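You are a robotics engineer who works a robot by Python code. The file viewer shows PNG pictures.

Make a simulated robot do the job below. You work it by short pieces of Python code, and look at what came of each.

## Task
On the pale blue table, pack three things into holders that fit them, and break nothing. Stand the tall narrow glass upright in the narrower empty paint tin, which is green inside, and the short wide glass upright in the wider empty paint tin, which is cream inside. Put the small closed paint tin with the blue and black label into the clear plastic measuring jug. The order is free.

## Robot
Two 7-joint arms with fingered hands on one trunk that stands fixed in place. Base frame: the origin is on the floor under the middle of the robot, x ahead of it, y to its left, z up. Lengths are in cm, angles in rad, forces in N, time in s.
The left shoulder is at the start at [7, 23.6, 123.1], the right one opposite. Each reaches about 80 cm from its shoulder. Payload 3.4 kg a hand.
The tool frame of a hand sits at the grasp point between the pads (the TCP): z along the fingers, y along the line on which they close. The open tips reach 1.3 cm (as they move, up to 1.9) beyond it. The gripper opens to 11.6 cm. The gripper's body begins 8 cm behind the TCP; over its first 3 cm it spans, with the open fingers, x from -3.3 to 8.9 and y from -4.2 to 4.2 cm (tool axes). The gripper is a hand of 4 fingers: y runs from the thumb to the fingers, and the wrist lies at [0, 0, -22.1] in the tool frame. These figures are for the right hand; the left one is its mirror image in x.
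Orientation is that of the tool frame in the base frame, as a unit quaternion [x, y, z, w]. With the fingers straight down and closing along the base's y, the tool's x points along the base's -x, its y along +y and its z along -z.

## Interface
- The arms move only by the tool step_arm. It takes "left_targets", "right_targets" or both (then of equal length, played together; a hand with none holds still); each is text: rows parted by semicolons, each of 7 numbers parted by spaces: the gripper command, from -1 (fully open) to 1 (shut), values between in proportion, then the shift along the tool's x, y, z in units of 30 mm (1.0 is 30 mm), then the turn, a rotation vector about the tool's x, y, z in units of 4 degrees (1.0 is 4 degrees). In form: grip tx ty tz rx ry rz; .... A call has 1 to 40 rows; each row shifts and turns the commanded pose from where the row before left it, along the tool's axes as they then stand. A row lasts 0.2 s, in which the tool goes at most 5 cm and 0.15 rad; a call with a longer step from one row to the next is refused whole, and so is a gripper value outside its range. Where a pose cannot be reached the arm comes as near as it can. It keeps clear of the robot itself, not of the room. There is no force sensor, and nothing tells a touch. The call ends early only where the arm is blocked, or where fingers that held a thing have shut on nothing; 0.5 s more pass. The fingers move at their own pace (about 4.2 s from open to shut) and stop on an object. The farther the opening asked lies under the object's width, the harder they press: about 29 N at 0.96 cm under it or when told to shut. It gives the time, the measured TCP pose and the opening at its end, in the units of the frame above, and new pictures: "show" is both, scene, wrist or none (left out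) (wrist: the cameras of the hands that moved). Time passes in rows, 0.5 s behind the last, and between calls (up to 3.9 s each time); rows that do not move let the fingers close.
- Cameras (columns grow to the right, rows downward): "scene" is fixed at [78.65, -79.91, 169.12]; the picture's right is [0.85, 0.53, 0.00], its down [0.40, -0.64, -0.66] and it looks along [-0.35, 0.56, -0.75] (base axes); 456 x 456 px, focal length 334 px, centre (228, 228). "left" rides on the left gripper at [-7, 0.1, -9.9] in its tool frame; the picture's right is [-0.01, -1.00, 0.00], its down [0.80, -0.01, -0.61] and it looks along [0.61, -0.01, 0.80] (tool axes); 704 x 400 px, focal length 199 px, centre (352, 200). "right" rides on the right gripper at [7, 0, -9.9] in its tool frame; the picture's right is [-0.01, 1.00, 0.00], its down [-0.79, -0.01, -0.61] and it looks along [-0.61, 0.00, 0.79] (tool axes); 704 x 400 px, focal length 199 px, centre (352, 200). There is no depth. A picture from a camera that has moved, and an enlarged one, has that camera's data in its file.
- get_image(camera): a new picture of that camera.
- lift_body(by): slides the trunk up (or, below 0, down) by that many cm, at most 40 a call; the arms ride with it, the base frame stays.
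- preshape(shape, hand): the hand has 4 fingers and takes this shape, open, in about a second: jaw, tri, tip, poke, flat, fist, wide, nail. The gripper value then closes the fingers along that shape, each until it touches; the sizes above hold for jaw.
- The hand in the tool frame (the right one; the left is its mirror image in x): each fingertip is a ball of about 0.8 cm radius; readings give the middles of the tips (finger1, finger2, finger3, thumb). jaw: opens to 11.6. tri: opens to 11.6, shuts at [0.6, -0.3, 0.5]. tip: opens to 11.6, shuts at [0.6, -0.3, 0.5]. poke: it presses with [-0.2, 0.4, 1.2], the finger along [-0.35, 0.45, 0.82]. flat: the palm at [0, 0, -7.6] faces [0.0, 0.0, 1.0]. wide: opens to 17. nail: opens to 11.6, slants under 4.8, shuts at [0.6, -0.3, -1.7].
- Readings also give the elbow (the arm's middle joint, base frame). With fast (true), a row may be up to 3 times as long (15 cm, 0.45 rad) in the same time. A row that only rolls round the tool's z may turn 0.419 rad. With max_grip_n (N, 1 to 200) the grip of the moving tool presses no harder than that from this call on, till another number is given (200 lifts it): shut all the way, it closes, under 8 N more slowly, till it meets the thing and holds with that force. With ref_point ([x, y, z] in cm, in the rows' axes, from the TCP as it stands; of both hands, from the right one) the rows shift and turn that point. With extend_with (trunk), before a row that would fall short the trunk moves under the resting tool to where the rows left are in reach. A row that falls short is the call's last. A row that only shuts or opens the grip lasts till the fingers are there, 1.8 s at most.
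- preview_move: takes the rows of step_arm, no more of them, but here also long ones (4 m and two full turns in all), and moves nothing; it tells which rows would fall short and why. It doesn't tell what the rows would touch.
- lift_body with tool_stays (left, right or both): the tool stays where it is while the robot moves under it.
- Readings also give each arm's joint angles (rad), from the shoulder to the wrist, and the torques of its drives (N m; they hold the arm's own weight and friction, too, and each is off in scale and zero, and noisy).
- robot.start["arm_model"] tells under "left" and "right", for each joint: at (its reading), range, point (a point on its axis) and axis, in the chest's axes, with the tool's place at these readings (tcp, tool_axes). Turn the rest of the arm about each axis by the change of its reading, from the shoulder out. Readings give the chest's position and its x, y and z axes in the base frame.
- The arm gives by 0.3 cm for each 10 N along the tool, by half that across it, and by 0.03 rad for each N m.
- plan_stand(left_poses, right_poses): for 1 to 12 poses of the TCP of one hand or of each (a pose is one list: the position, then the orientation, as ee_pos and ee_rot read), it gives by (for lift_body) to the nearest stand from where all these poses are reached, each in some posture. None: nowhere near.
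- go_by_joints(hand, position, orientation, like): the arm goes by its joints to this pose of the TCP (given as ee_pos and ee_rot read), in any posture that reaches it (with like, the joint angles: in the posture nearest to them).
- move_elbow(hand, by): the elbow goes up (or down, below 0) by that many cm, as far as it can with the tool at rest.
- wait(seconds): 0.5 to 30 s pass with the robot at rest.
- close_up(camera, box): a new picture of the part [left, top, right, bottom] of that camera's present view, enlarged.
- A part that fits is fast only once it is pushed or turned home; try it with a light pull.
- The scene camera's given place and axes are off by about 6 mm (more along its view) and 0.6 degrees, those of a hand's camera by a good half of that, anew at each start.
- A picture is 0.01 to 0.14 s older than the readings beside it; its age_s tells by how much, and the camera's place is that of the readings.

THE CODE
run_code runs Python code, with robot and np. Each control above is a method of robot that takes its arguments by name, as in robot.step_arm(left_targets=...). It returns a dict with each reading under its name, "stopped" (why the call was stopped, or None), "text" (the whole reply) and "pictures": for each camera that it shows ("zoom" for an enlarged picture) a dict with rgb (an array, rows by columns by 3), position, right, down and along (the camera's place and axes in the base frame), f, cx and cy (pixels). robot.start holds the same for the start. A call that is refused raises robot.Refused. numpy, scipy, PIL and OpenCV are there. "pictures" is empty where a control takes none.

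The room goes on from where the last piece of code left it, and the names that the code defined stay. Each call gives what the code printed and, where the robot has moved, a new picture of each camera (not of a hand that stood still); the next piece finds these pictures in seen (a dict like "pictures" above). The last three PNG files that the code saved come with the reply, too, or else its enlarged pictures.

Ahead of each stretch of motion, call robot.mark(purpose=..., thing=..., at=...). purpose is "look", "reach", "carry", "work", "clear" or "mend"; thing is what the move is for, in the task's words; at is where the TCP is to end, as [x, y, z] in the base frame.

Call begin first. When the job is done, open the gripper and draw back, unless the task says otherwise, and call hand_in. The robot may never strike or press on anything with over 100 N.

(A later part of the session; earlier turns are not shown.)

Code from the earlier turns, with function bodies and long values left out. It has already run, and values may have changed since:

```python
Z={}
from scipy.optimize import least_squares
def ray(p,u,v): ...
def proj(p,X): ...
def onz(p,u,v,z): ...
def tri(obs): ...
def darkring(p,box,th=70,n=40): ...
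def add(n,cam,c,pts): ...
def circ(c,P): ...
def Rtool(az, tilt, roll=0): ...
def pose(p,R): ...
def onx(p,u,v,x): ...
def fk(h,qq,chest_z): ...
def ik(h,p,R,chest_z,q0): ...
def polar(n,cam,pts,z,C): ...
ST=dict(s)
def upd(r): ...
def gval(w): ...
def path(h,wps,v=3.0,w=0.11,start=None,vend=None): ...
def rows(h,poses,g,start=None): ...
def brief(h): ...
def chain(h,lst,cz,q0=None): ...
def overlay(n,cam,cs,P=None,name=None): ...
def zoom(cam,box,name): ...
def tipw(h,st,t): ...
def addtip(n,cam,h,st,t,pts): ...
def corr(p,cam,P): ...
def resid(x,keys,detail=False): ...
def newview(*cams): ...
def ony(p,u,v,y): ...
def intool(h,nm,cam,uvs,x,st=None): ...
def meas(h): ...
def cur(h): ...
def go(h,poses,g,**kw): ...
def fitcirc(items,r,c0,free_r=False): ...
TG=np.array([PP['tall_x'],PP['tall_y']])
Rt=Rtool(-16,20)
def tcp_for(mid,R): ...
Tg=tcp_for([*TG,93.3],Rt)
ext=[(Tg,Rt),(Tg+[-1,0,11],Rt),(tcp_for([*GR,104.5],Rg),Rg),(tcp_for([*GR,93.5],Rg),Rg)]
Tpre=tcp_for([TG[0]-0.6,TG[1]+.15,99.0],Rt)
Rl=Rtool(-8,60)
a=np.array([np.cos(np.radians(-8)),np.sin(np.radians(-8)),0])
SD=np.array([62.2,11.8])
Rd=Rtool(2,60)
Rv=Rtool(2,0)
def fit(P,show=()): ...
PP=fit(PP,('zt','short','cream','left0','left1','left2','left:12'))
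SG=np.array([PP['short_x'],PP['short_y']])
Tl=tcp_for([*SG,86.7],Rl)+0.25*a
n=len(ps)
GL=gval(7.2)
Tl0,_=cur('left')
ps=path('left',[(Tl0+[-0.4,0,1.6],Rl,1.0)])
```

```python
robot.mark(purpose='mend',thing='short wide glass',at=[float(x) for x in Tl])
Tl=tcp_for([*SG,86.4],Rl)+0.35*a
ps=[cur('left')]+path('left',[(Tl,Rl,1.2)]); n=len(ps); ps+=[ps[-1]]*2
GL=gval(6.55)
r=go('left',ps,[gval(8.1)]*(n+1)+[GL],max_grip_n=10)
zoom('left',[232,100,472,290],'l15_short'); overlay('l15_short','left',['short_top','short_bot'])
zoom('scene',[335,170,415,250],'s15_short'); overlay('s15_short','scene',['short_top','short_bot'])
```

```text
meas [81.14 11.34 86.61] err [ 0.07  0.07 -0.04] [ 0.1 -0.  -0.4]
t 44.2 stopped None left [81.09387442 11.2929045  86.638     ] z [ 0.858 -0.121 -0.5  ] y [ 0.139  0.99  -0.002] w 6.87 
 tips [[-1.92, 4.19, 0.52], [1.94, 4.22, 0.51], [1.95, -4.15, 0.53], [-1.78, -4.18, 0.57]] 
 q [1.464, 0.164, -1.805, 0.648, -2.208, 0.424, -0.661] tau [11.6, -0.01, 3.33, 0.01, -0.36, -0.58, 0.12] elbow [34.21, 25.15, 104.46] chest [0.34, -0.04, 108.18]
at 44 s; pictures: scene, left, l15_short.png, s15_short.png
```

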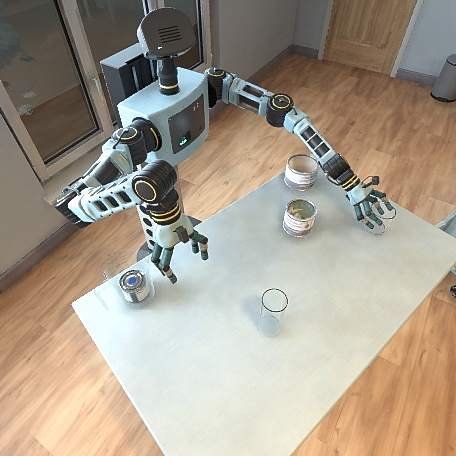

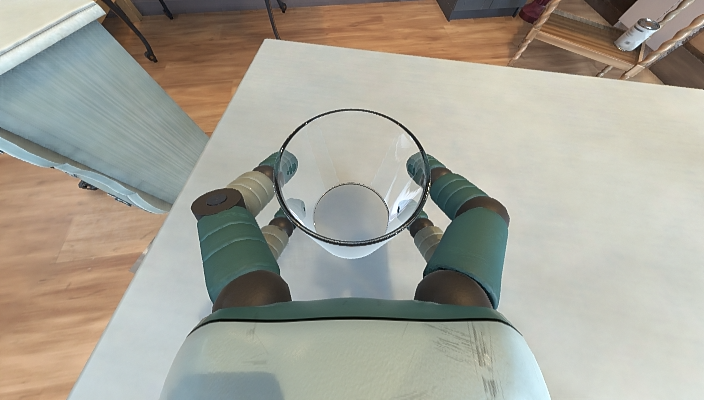

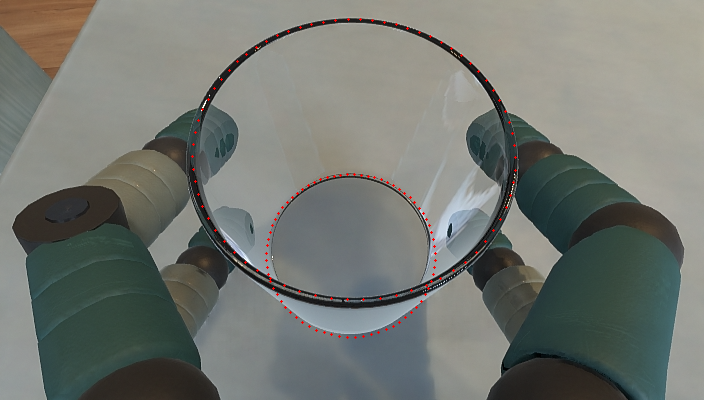

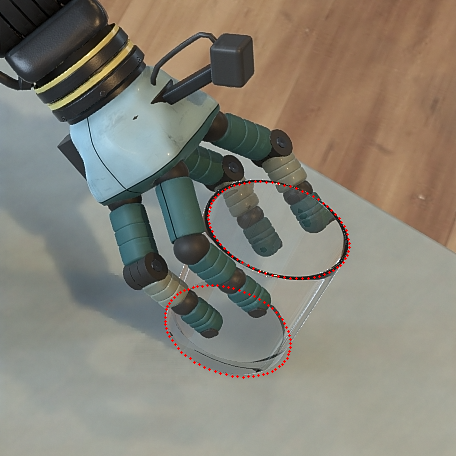

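```python
robot.mark(purpose='carry',thing='short wide glass',at=[float(x) for x in tcp_for([*SD,86.4],Rd)])
Tl0,_=cur('left')
ps=path('left',[(Tl0+[-0.4,0,1.5],Rl,1.0)])
r=go('left',ps,GL)
zoom('left',[232,100,472,290],'l16_short')
zoom('scene',[335,170,415,250],'s16_short')
```

```text
meas [80.74 11.27 87.99] err [ 0.05 -0.02 -0.15] [-0.  -0.3 -0. ]
t 45.5 stopped None left [80.70771209 11.28603315 88.0936    ] z [ 0.858 -0.121 -0.499] y [ 0.139  0.99  -0.   ] w 6.9 
 tips [[-1.92, 4.19, 0.52], [1.94, 4.22, 0.51], [1.95, -4.15, 0.53], [-1.76, -4.13, 0.42]] 
 q [1.499, 0.208, -1.805, 0.742, -2.257, 0.468, -0.606] tau [12.79, -0.72, 4.43, -0.22, -0.45, -1.16, 0.05] elbow [34.55, 26.5, 105.74] chest [0.39, -0.08, 108.17]
at 46 s; pictures: scene, left, l16_short.png, s16_short.png
```

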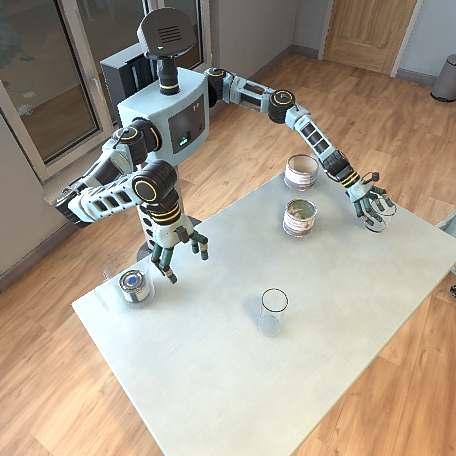

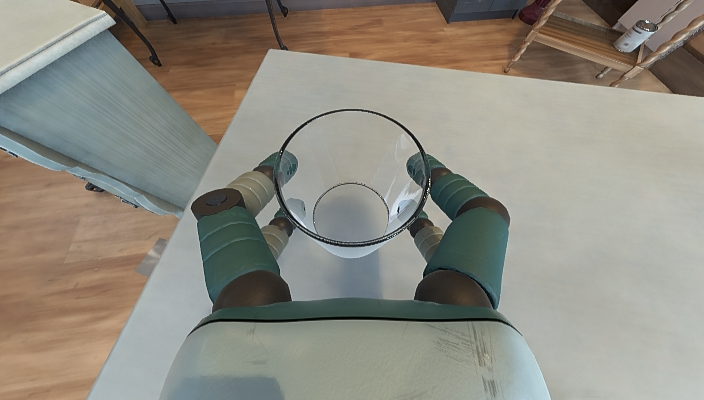

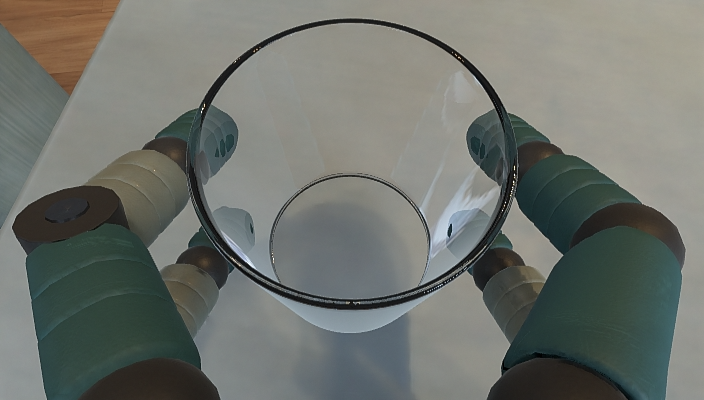

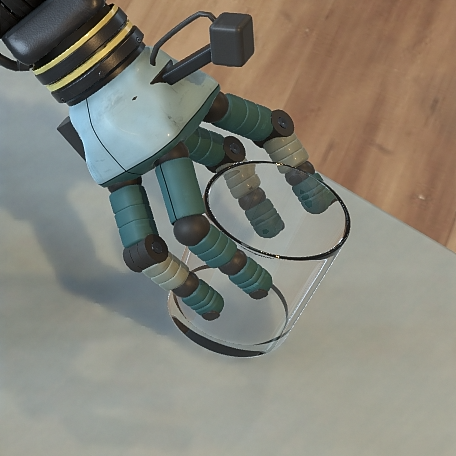

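```python
a2=np.array([np.cos(np.radians(2)),np.sin(np.radians(2)),0])
Td=tcp_for([*SD,86.3],Rd)+0.35*a2
ps=path('left',[([76,11.4,90.3],Rtool(-6,60),2.2),([Td[0]+2.5,Td[1],89.8],Rtool(1,60),2.5),(Td+[0,0,1.0],Rd,1.5),(Td,Rd,0.4)])
pv=robot.preview_move(left_targets=rows('left',ps,GL)); print(len(ps),pv['text'])
if 'every row is in reach' in pv['text']:
    r=go('left',ps,GL)
    zoom('left',[232,100,472,290],'l17_short')
    zoom('scene',[275,145,375,245],'s17_short')
```

```text
14 every row is in reach
left fingertips at the last pose, as now bent (base frame): [[63.3, 16.1, 88.0], [61.4, 16.1, 84.7], [61.7, 7.8, 84.7], [63.4, 7.7, 87.9]]
meas [61.98 11.82 86.57] err [-0.14  0.02  0.02] [ 0.2 -0.2  0.2]
t 48.5 stopped None left [62.07592651 11.80397203 86.556     ] z [ 0.866  0.029 -0.499] y [-0.034  0.999  0.   ] w 6.91 
 tips [[-1.92, 4.19, 0.52], [1.94, 4.22, 0.51], [1.95, -4.15, 0.53], [-1.74, -4.26, 0.48]] 
 q [1.548, 0.651, -1.864, 1.873, -2.803, 1.173, 0.115] tau [7.55, -1.08, 5.39, 1.09, -0.6, 0.07, 0.05] elbow [30.59, 38.19, 106.67] chest [0.27, -0.18, 108.16]
at 49 s; pictures: scene, left, l17_short.png, s17_short.png
```

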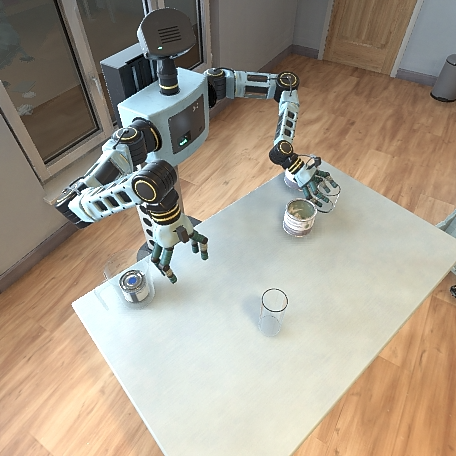

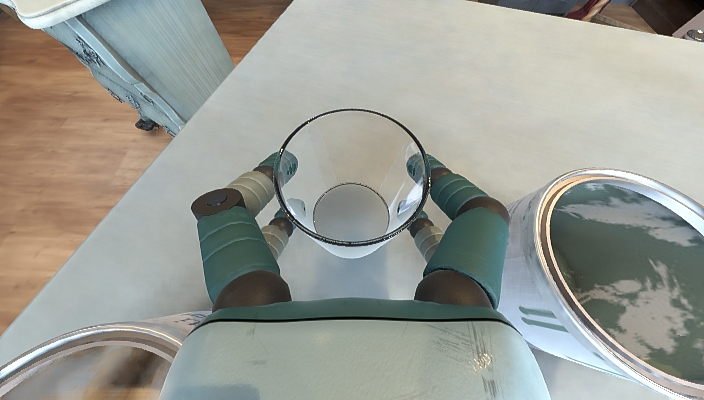

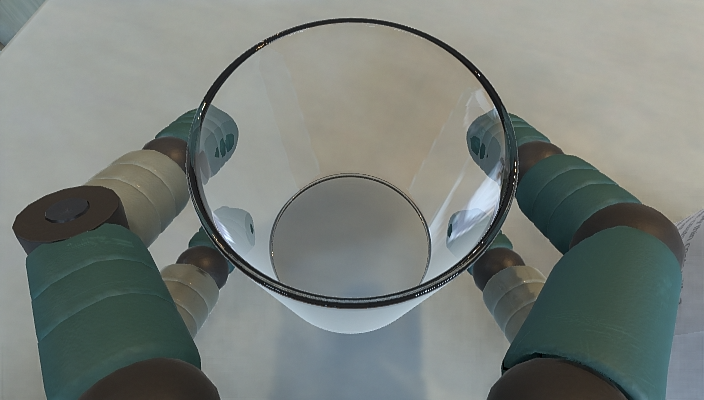

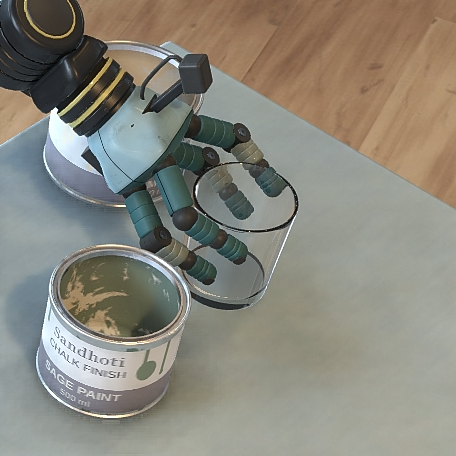

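```python
p,R=cur('left')
r=go('left',[(p+[0,0,-0.17],Rd)],GL)
zoom('left',[232,100,472,290],'l18_short')
zoom('scene',[285,155,361,231],'s18_short')
```

```text
meas [61.98 11.79 86.54] err [-0.1  -0.01  0.15] [ 0.2 -0.2  0.2]
t 48.8 stopped None left [62.04714855 11.79978042 86.4322    ] z [ 0.866  0.029 -0.499] y [-0.034  0.999  0.   ] w 6.91 
 tips [[-1.92, 4.19, 0.52], [1.94, 4.22, 0.51], [1.95, -4.15, 0.53], [-1.74, -4.26, 0.48]] 
 q [1.548, 0.649, -1.864, 1.871, -2.801, 1.173, 0.115] tau [7.05, -1.26, 4.71, 1.31, -0.35, -0.3, 0.12] elbow [30.59, 38.19, 106.67] chest [0.27, -0.16, 108.16]
at 49 s; pictures: scene, l18_short.png, s18_short.png
```

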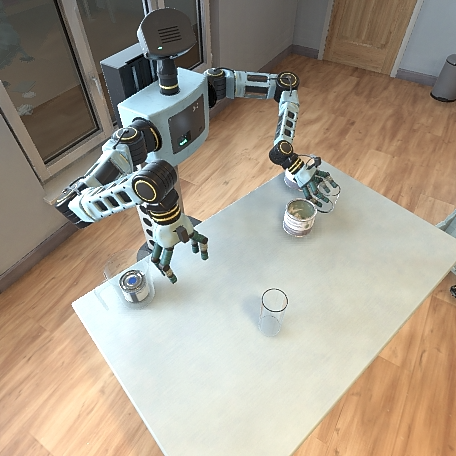

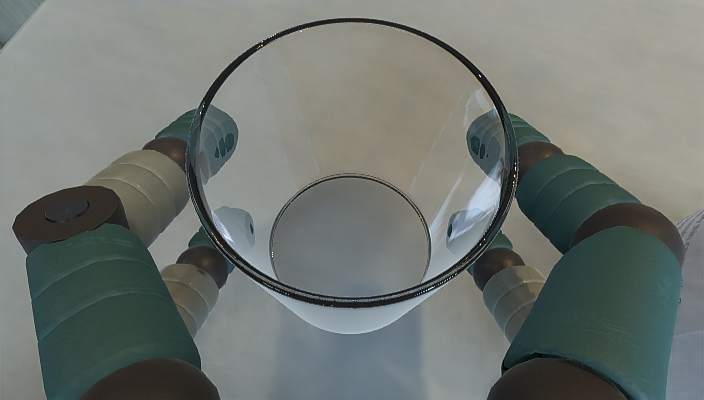

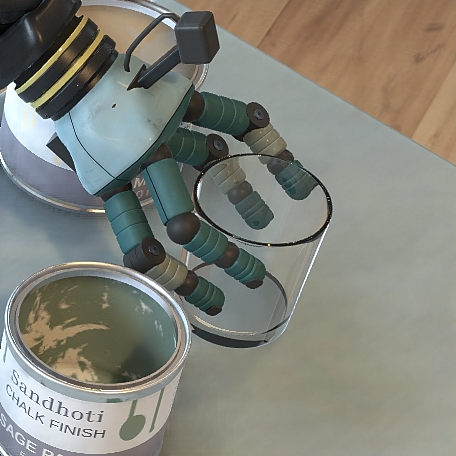

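```python
SD2=np.array([62.1,11.8]); Tv=tcp_for([*SD2,88.95],Rv)
robot.mark(purpose='reach',thing='short wide glass',at=[float(x) for x in Tv])
ps=[cur('left')]+path('left',[(tcp_for([*SD2,88.0],Rtool(2,30)),Rtool(2,30)),(Tv,Rv)])
pv=robot.preview_move(left_targets=rows('left',ps,gval(9.2))); print(len(ps),pv['text'])
if 'every row is in reach' in pv['text']:
    r=go('left',ps,gval(9.2))
    zoom('left',[232,85,472,275],'l19_short')
    zoom('scene',[285,150,361,226],'s19_short')
```

```text
13 every row is in reach
left fingertips at the last pose, as now bent (base frame): [[63.9, 16.2, 88.9], [60.1, 16.0, 88.9], [60.4, 7.7, 88.9], [64.1, 7.8, 88.9]]
meas [61.97 11.97 89.32] err [-0.13  0.17 -0.13] [-0.   0.3  0.1]
t 52.5 stopped None left [62.061 11.851 89.411] z [-0.002 -0.    -1.   ] y [-0.035  0.999  0.   ] w 9.19 
 tips [[-1.95, 5.4, 0.39], [1.93, 5.41, 0.39], [1.9, -5.3, 0.51], [-1.75, -5.44, 0.45]] 
 q [1.646, 0.161, -1.592, 0.696, -1.511, 1.625, -1.0] tau [10.87, -0.73, 3.12, 0.76, -0.07, -0.06, 0.12] elbow [34.52, 25.44, 109.97] chest [0.32, -0.22, 108.15]
at 53 s; pictures: scene, left, l19_short.png, s19_short.png
```

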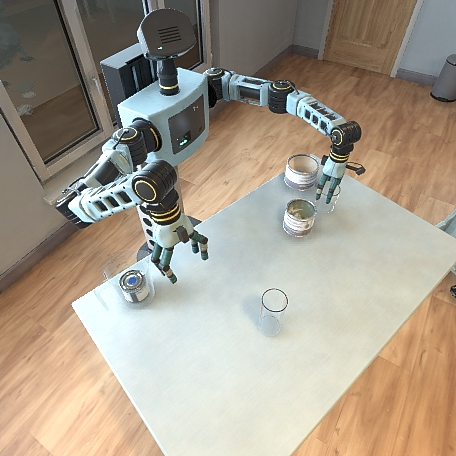

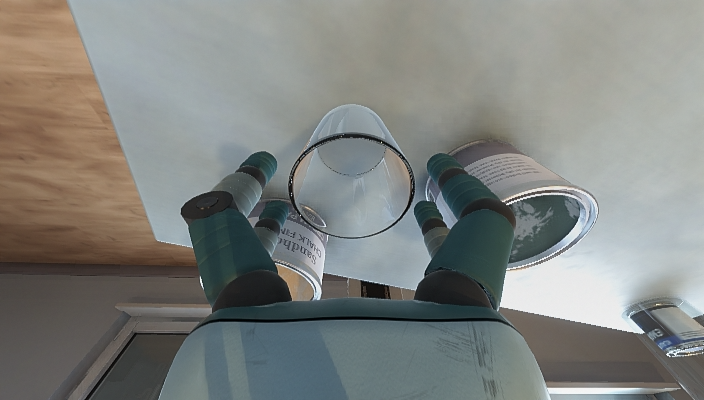

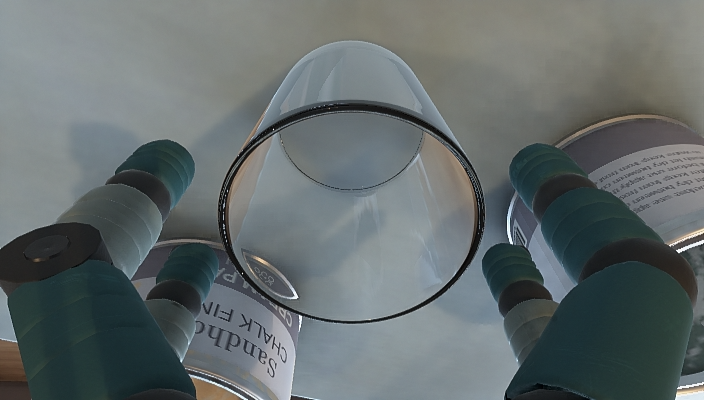

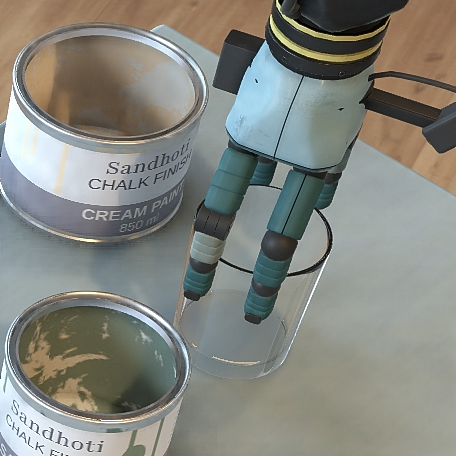

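```python
c,f=fitcirc([('l19_short','left',[(351,105),(223,215),(481,215),(351,322)])],3.87,[62,12,89.8]); print(c,f)
p,R=meas('left'); print('rim in tool',(R.T@(c-p)).round(2))
print(fitcirc([('s19_short','scene',[(331,237),(290,274),(258,186),(228,261)])],3.87,[62,12,89.8]))
overlay('s19_short','scene',['cream_top','green_top'])
q=corr(Z['s19_short'],'scene',PP); print(proj(q,c).round(1), proj(q,p+np.array(ST['left_fingertips'])@R.T).round(1))
```

```text
[62.04 11.9  89.92] [ 0.06 -0.05 -0.05  0.04]
rim in tool [-0.06 -0.07 -0.6 ]
(array([61.69, 13.86, 88.13]), array([-0.03,  0.04,  0.01, -0.03]))
[[265.4 227.9]] [[322.1 197.1]
 [259.7 175.4]
 [198.  284. ]
 [258.5 307.3]]
at 53 s; pictures: s19_short.png
```

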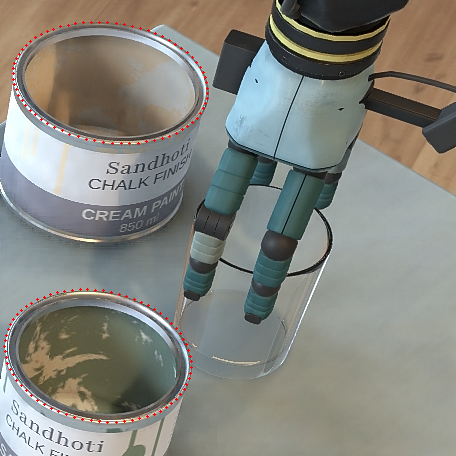

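```python
p,R=cur('left'); GL=gval(6.25)
ps=[(p+[0.05,-0.05,0.12],Rv)]*3
r=go('left',ps,GL,max_grip_n=9)
zoom('left',[232,85,472,275],'l20_short')
zoom('scene',[285,150,361,226],'s20_short')
```

```text
meas [62.02 11.79 89.44] err [-0.09 -0.01 -0.09] [-0.1  0.2  0.2]
t 53.5 stopped None left [62.0837 11.7977 89.5037] z [-0.001  0.001 -1.   ] y [-0.034  0.999  0.001] w 6.61 
 tips [[-1.97, 4.16, 0.51], [1.78, 4.05, 0.48], [1.89, -4.19, 0.48], [-1.77, -4.11, 0.44]] 
 q [1.648, 0.155, -1.593, 0.693, -1.513, 1.625, -1.0] tau [10.84, -1.05, 3.51, 0.34, 0.04, -0.11, 0.05] elbow [34.45, 25.05, 110.06] chest [0.27, -0.24, 108.05]
at 54 s; pictures: scene, left, l20_short.png, s20_short.png
```

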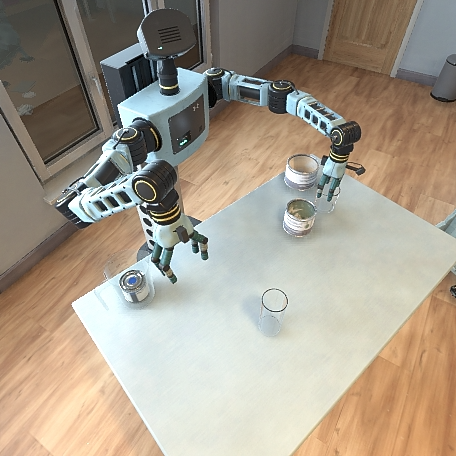

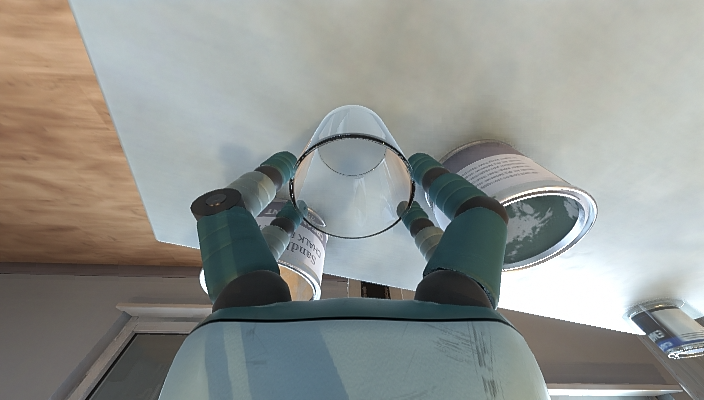

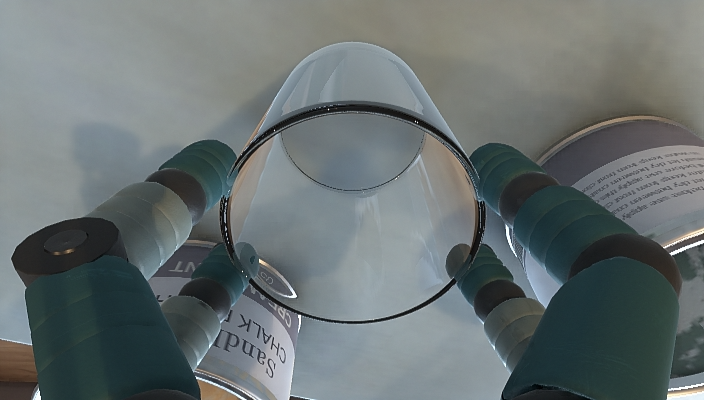

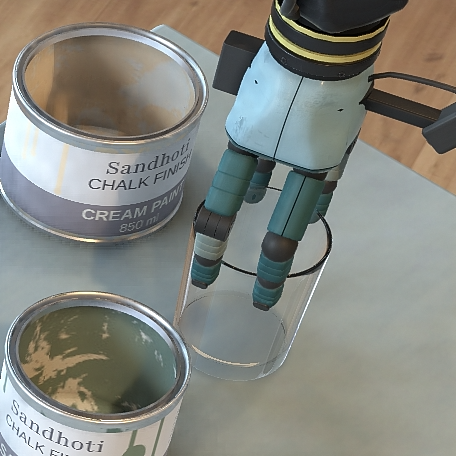

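```python
CR=np.array([PP['cream_x'],PP['cream_y']])
robot.mark(purpose='carry',thing='short wide glass',at=[*map(float,CR),89.8])
p,R=cur('left')
r=go('left',path('left',[(p+[-0.15,0.1,1.0],Rv,0.7)]),GL)
zoom('left',[232,85,472,275],'l21_short')
zoom('scene',[285,150,361,226],'s21_short')
```

```text
meas [61.9  12.05 90.68] err [-0.03  0.15  0.18] [-0.1  0.2  0.2]
t 54.6 stopped None left [61.92359 11.94339 90.55659] z [-0.001  0.001 -1.   ] y [-0.034  0.999  0.001] w 6.62 
 tips [[-1.97, 4.16, 0.51], [1.78, 4.05, 0.48], [1.89, -4.19, 0.48], [-1.82, -4.13, 0.55]] 
 q [1.667, 0.166, -1.587, 0.71, -1.51, 1.642, -0.993] tau [12.0, -0.43, 3.83, 0.51, 0.07, 0.03, 0.04] elbow [34.09, 25.45, 110.78] chest [0.29, -0.24, 108.05]
at 55 s; pictures: scene, left, l21_short.png, s21_short.png
```

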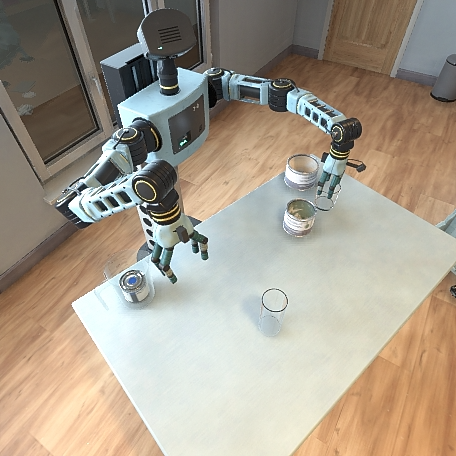

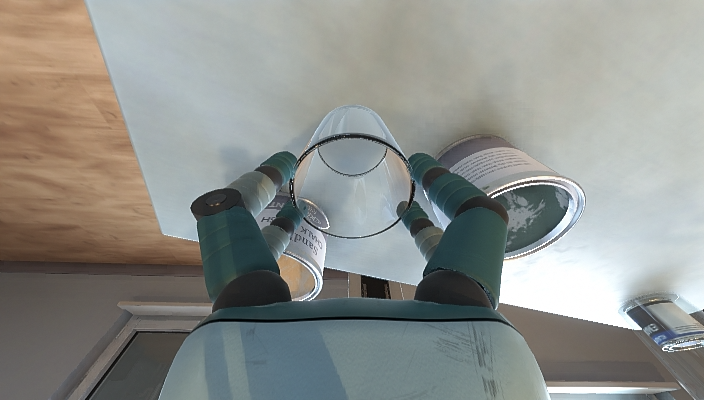

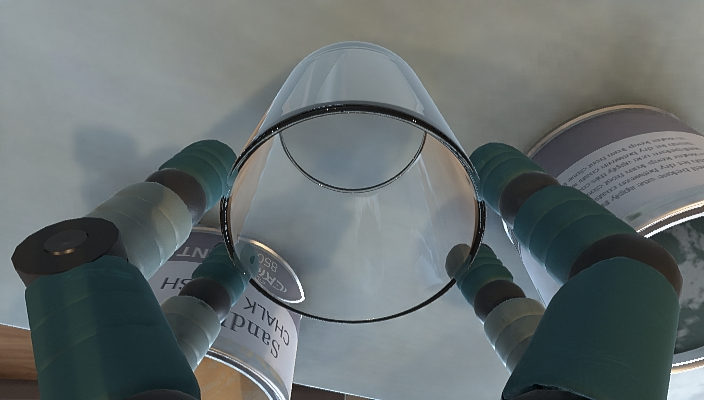

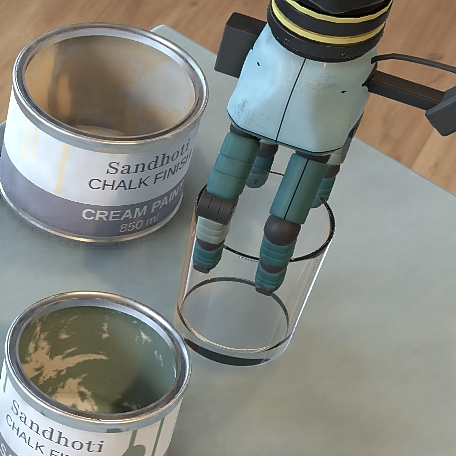

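```python
ps=path('left',[([60.8,12.7,96.8],Rv,2.5),([58.3,14.3,99.8],Rv,2.2),([54.3,16.9,100.6],Rv,2.2),([49.8,19.9,100],Rv,2.0),([*CR,98.2],Rv,1.3),([*CR,91.5],Rv,1.5)])
pv=robot.preview_move(left_targets=rows('left',ps,GL)); print(len(ps),pv['text'])
if 'every row is in reach' in pv['text']:
    r=go('left',ps,GL)
    zoom('left',[222,75,482,285],'l22_short'); overlay('l22_short','left',['cream_top','cream_in'])
    zoom('scene',[264,125,340,201],'s22_short')
```

```text
18 every row is in reach
left fingertips at the last pose, as now bent (base frame): [[50.3, 24.9, 90.9], [46.6, 24.7, 90.9], [46.9, 16.4, 90.9], [50.6, 16.7, 90.9]]
meas [48.6  20.73 91.39] err [ 0.04  0.03 -0.11] [-0.2 -0.1 -0.3]
t 59.2 stopped None left [48.57464228 20.71120177 91.467     ] z [ 0.001  0.001 -1.   ] y [-0.036  0.999  0.001] w 6.62 
 tips [[-1.97, 4.16, 0.51], [1.78, 4.05, 0.48], [1.89, -4.19, 0.48], [-1.82, -4.13, 0.55]] 
 q [1.698, 0.855, -1.559, 1.738, -1.475, 1.663, -0.646] tau [8.25, -1.34, 5.91, 0.17, -0.05, -0.15, 0.03] elbow [26.99, 42.44, 110.63] chest [0.25, -0.09, 108.11]
at 59 s; pictures: scene, left, l22_short.png, s22_short.png
```

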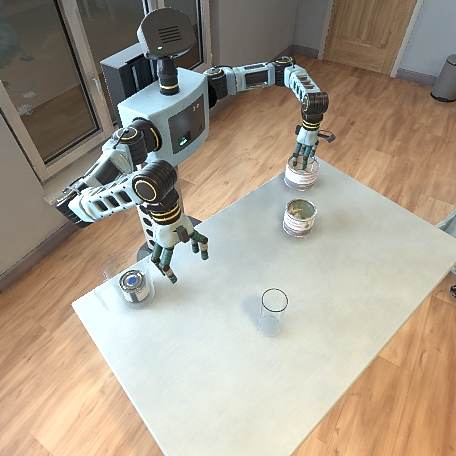

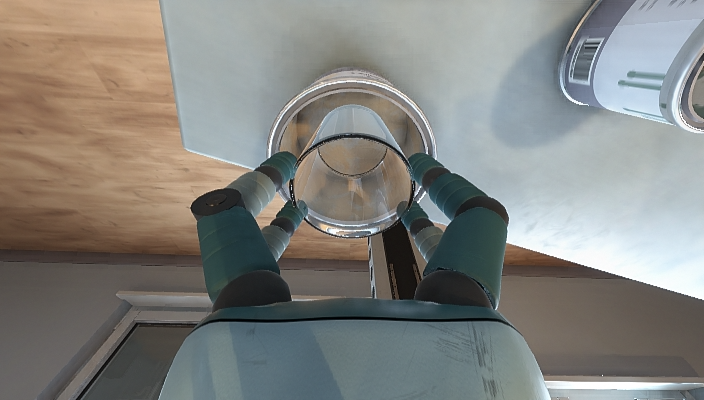

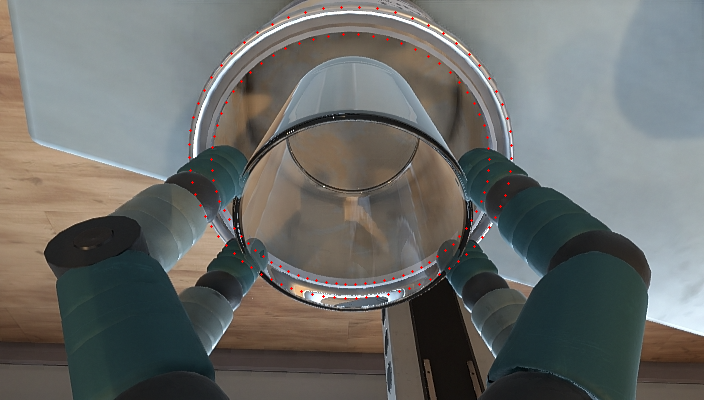

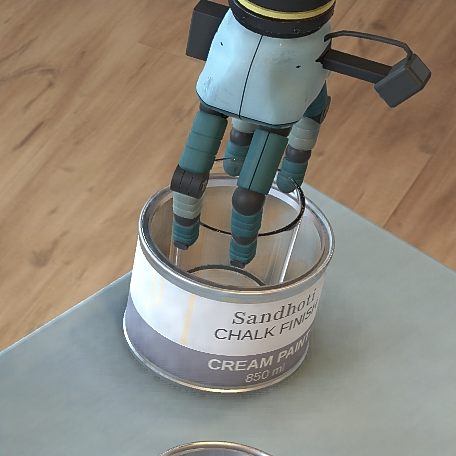

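```python
ps=path('left',[([*CR,89.6],Rv,0.55)])
r=go('left',ps,GL)
zoom('left',[232,85,472,275],'l23_short'); overlay('l23_short','left',['cream_top'])
zoom('scene',[264,125,340,201],'s23_short')
```

```text
meas [48.61 20.63 89.86] err [ 0.05 -0.07  0.26] [-0.2 -0.1 -0.3]
t 60.6 stopped None left [48.57764228 20.68120177 89.678     ] z [ 0.001  0.001 -1.   ] y [-0.036  0.999  0.001] w 6.61 
 tips [[-1.97, 4.16, 0.51], [1.78, 4.05, 0.48], [1.87, -4.06, 0.47], [-1.82, -4.13, 0.55]] 
 q [1.669, 0.857, -1.573, 1.744, -1.499, 1.632, -0.644] tau [7.04, -1.02, 4.85, 0.71, 0.23, -0.16, 0.03] elbow [27.15, 42.11, 109.88] chest [0.24, -0.09, 108.12]
at 61 s; pictures: scene, left, l23_short.png, s23_short.png
```

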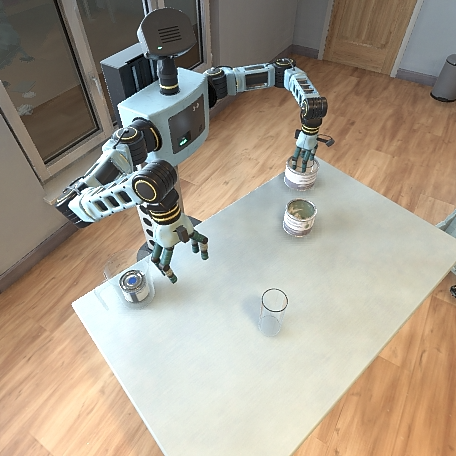

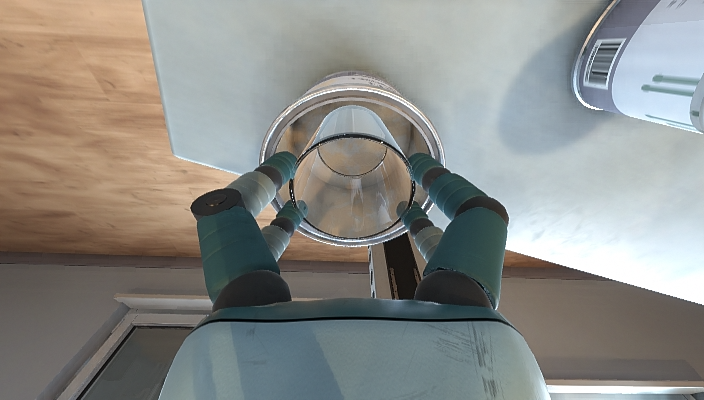

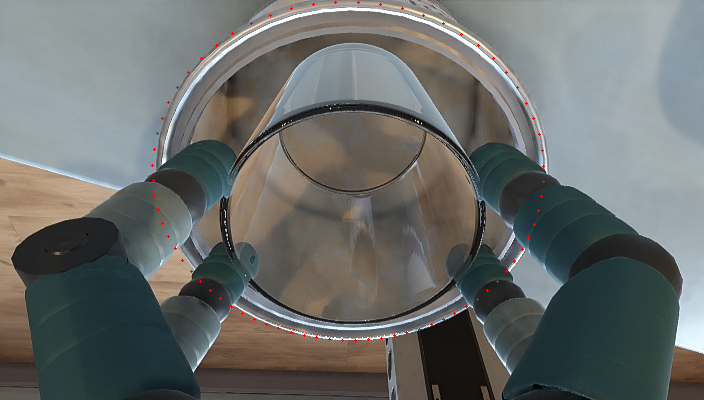

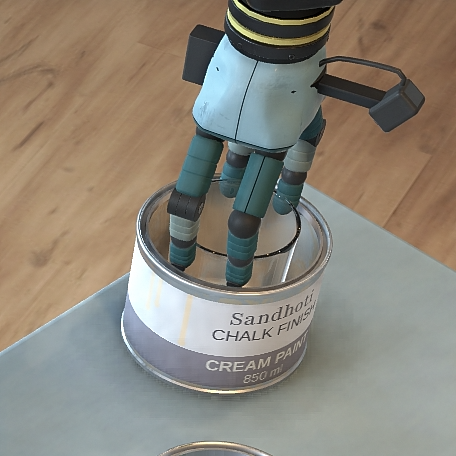

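```python
robot.mark(purpose='clear',thing='short wide glass',at=[44,29,103])
p,R=cur('left')
ps=[(p,Rv),(p+[0,0,0.2],Rv),(p+[0,0,0.45],Rv)]
ps+=path('left',[(p+[0,0,4],Rv,1.8),([44,29,103],Rtool(2,5),3)],start=ps[-1])
g=[gval(7.2) if q_[2]<90.5 else gval(9) for q_,_ in ps]
r=go('left',ps,g)
zoom('scene',[264,135,340,211],'s24_short'); overlay('s24_short','scene',['cream_top'])
robot.mark(purpose='reach',thing='tall narrow glass',at=[float(x) for x in Tg])
ps=path('right',[([60,-42,103.5],Rtool(-16,19),3.5),(Tpre,Rt,2.5)])
pv=robot.preview_move(right_targets=rows('right',ps+ext,gval(7.6))); print(pv['text'])
if 'every row is in reach' in pv['text']:
    r=go('right',ps,gval(7.6))
    zoom('right',[252,110,452,270],'r24_tall'); overlay('r24_tall','right',['tall_top','tall_bot'])
    zoom('scene',[232,262,312,342],'s24_tall')
```

```text
meas [ 44.09  28.98 103.04] err [ 0.09 -0.02  0.04] [ 0.2 -0.  -0.1]
t 63.5 stopped None left [ 44.027  28.994 103.012] z [ 0.087  0.002 -0.996] y [-0.035  0.999 -0.001] w 8.85 
 tips [[-1.87, 5.29, 0.31], [1.91, 5.38, 0.46], [1.85, -5.37, 0.44], [-1.76, -5.31, 0.44]] 
 q [1.897, 1.133, -1.422, 1.866, -1.361, 1.885, -0.761] tau [6.24, -2.15, 4.81, 0.06, -0.07, -0.03, 0.14] elbow [20.42, 47.36, 112.95] chest [0.24, 0.04, 108.1]
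every row is in reach
right fingertips at the last pose, as now bent (base frame): [[54.8, 1.9, 92.9], [58.2, 2.8, 94.2], [60.6, -6.0, 94.2], [57.2, -7.0, 92.9]]
meas [ 65.67 -40.14  99.63] err [-0.09  0.05  0.16] [-0.1  0.3 -0. ]
t 66.8 stopped None right [ 65.73362588 -40.1746723   99.51789242] z [ 0.328 -0.093 -0.94 ] y [0.275 0.961 0.001] w 7.61 
 tips [[1.76, 4.52, 0.53], [-1.89, 4.5, 0.44], [-1.86, -4.63, 0.52], [1.89, -4.62, 0.44]] 
 q [1.588, 0.691, -1.08, 0.881, -2.03, 1.639, 1.948] tau [18.18, 0.21, 6.11, 2.09, -0.1, -0.19, -0.03] elbow [29.53, -39.12, 110.17] chest [0.39, -0.09, 108.19]
at 67 s; pictures: scene, right, left, s24_short.png, r24_tall.png, s24_tall.png
```

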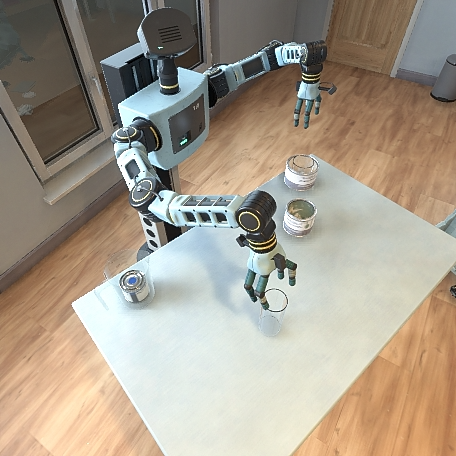

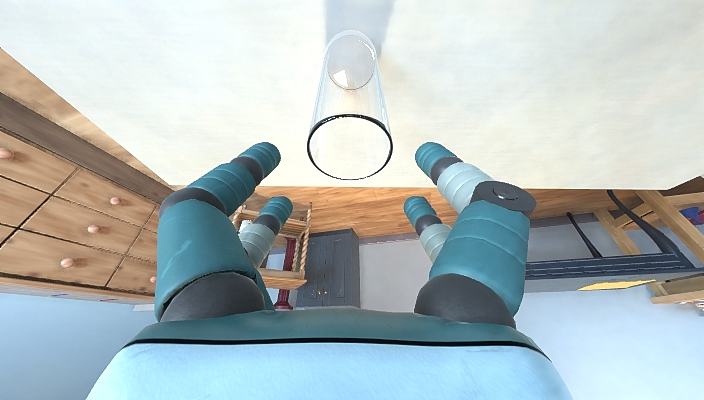

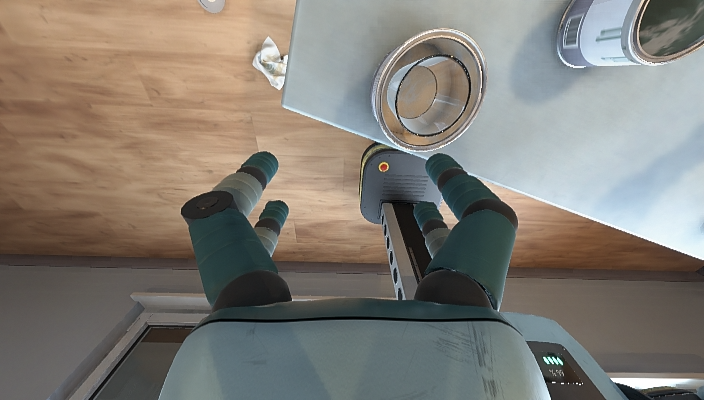

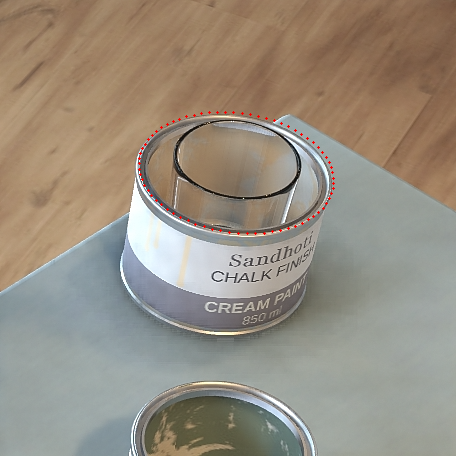

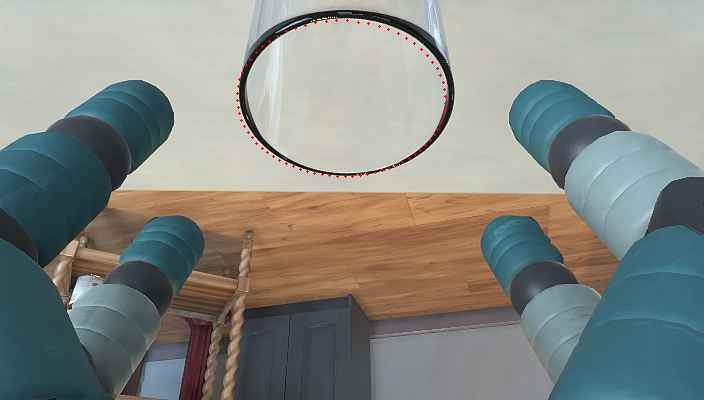

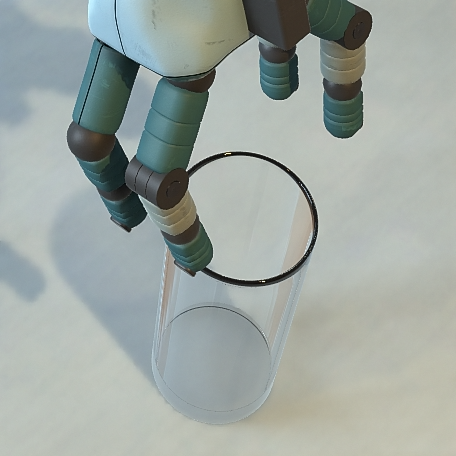

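```python
c,f=fitcirc([('r24_tall','right',[(347,14),(242,92),(451,92),(347,175)])],3.10,[66.5,-40.3,95.6]); print(c,f)
pm,Rm_=meas('right'); pe,Re=cur('right'); c2=pe+Re@(Rm_.T@(c-pm)); print(c2,TG)
TG2=0.65*c2[:2]+0.35*TG
Tg=tcp_for([*TG2,93.1],Rt)
ps=path('right',[(Tg+[0,0,3.5],Rt,1.8),(Tg,Rt,1.6)]); n=len(ps); ps+=[ps[-1]]*2
GT=gval(4.7)
r=go('right',ps,[gval(7.0)]*(n+1)+[GT],max_grip_n=10)
zoom('right',[252,60,452,270],'r25_tall')
zoom('scene',[232,262,312,342],'s25_tall'); overlay('s25_tall','scene',['tall_top','tall_bot'])
```

```text
[ 66.39 -40.15  95.69] [ 0.04 -0.03 -0.03  0.02]
[ 66.46400895 -40.19279591  95.57983298] [ 66.52527955 -40.38666862]
meas [ 66.47 -40.21  93.55] err [ 0.15  0.   -0.02] [ 0.2  0.1 -0.2]
t 69.7 stopped None right [ 66.36574776 -40.21246021  93.56389242] z [ 0.328 -0.095 -0.94 ] y [ 0.275  0.961 -0.001] w 4.95 
 tips [[1.96, 3.17, 0.49], [-1.89, 3.42, 0.44], [-1.86, -3.41, 0.56], [1.87, -3.07, 0.41]] 
 q [1.468, 0.719, -1.093, 0.93, -2.033, 1.527, 1.979] tau [18.65, 0.85, 7.41, 2.56, -0.28, -0.42, 0.02] elbow [29.59, -39.68, 107.01] chest [0.42, -0.11, 108.19]
at 70 s; pictures: scene, right, r25_tall.png, s25_tall.png
```

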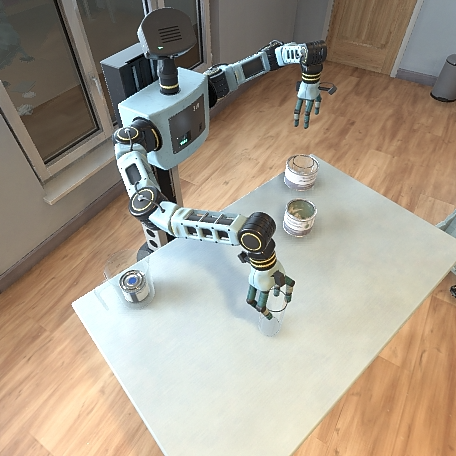

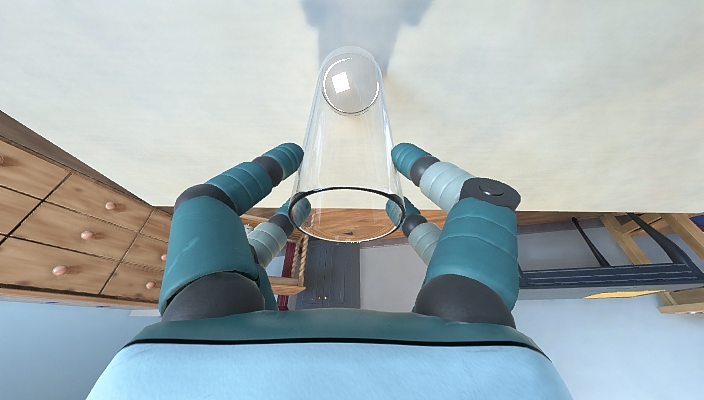

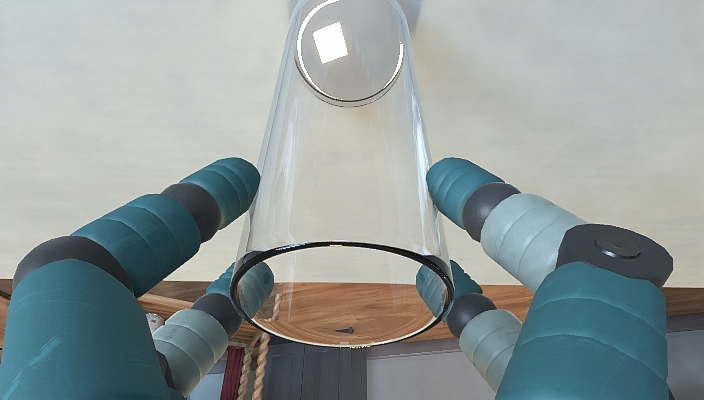

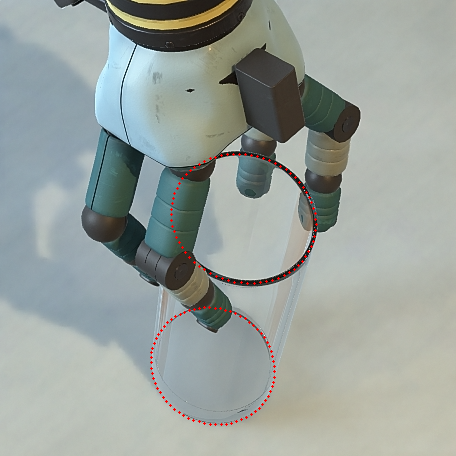

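```python
GR=np.array([PP['green_x'],PP['green_y']]); Rg=Rtool(10,20)
robot.mark(purpose='carry',thing='tall narrow glass',at=[float(x) for x in tcp_for([*GR,93.3],Rg)])
p,R=cur('right'); zg0=p[2]
r=go('right',path('right',[(p+[-0.15,0.1,1.2],Rt,0.8)]),GT)
zoom('right',[252,35,452,255],'r26_tall')
zoom('scene',[232,262,312,342],'s26_tall')
```

```text
meas [ 66.17 -40.12  94.69] err [-0.05 -0.01 -0.07] [ 0.1 -0.  -0.1]
t 70.9 stopped None right [ 66.20202343 -40.11472215  94.74172469] z [ 0.329 -0.095 -0.94 ] y [ 0.275  0.961 -0.001] w 4.95 
 tips [[1.96, 3.17, 0.49], [-1.89, 3.42, 0.44], [-1.86, -3.41, 0.56], [1.87, -3.07, 0.41]] 
 q [1.487, 0.723, -1.089, 0.939, -2.032, 1.552, 1.981] tau [20.53, 0.32, 7.44, 2.17, -0.22, -0.38, -0.08] elbow [29.15, -39.72, 107.58] chest [0.44, -0.12, 108.19]
at 71 s; pictures: scene, right, r26_tall.png, s26_tall.png
```

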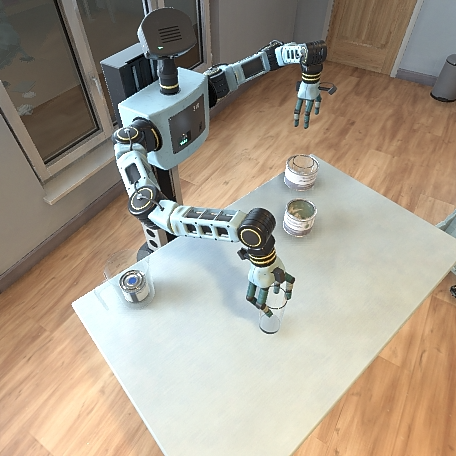

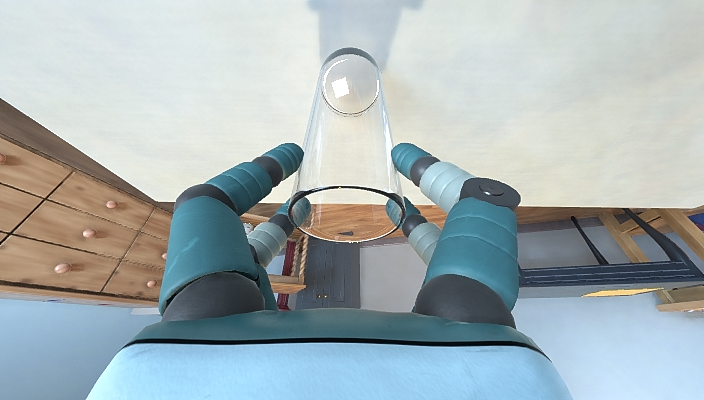

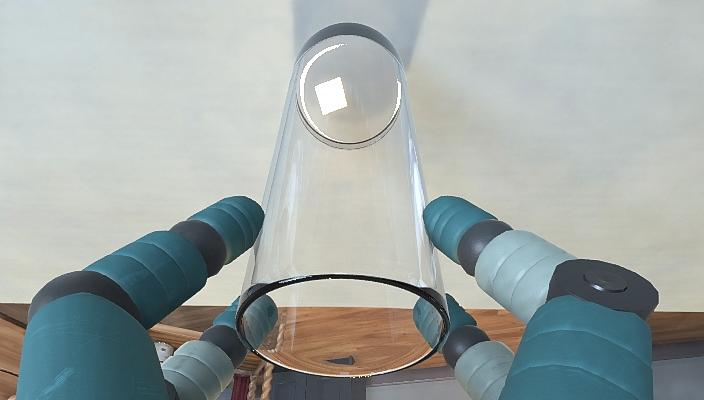

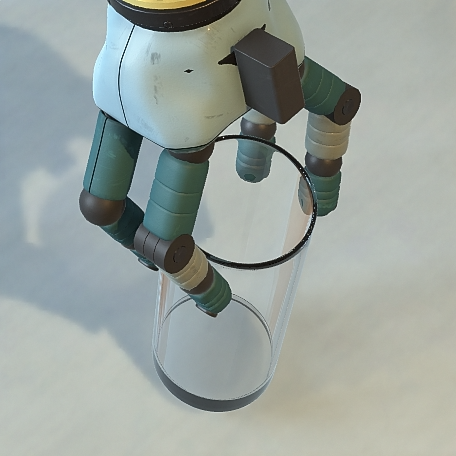

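```python
ag=np.array([np.cos(np.radians(10)),np.sin(np.radians(10))]); GX=GR-0.35*ag
ps=path('right',[([64.8,-36,99.5],Rtool(-13,20),2.5),([61,-19,104],Rtool(-2,20),3.5),([GX[0]+.7,GX[1]-3.5,104.4],Rtool(8,20),3.2),([*GX,103.0],Rg,1.6)])
pv=robot.preview_move(right_targets=rows('right',ps+[(np.array([*GX,93.6]),Rg)],GT)); print(len(ps),pv['text'])
if 'every row is in reach' in pv['text']:
    r=go('right',ps,GT)
    zoom('right',[272,10,432,150],'r27_tall'); overlay('r27_tall','right',['green_top'])
    zoom('scene',[262,150,352,240],'s27_tall')
    zoom('left',[544,0,704,91],'l27_tall')
```

```text
17 every row is in reach
right fingertips at the last pose, as now bent (base frame): [[55.2, 0.8, 92.6], [58.7, 1.7, 93.9], [59.9, -5.0, 93.8], [56.3, -5.5, 92.6]]
meas [ 57.35  -1.97 103.12] err [-0.03  0.05  0.12] [ 0.  -0.   0.1]
t 75.5 stopped None right [ 57.37336816  -2.00848278 103.036     ] z [ 0.337  0.059 -0.94 ] y [-0.173  0.985  0.   ] w 4.95 
 tips [[1.96, 3.17, 0.49], [-1.89, 3.42, 0.44], [-1.86, -3.41, 0.56], [1.87, -3.07, 0.41]] 
 q [1.621, 0.192, -1.117, 1.288, -1.939, 1.798, 2.388] tau [18.59, 0.41, 9.0, 1.44, -0.36, -0.26, -0.01] elbow [33.94, -26.25, 110.7] chest [0.35, 0.12, 108.15]
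at 75 s; pictures: scene, right, r27_tall.png, s27_tall.png, l27_tall.png
```

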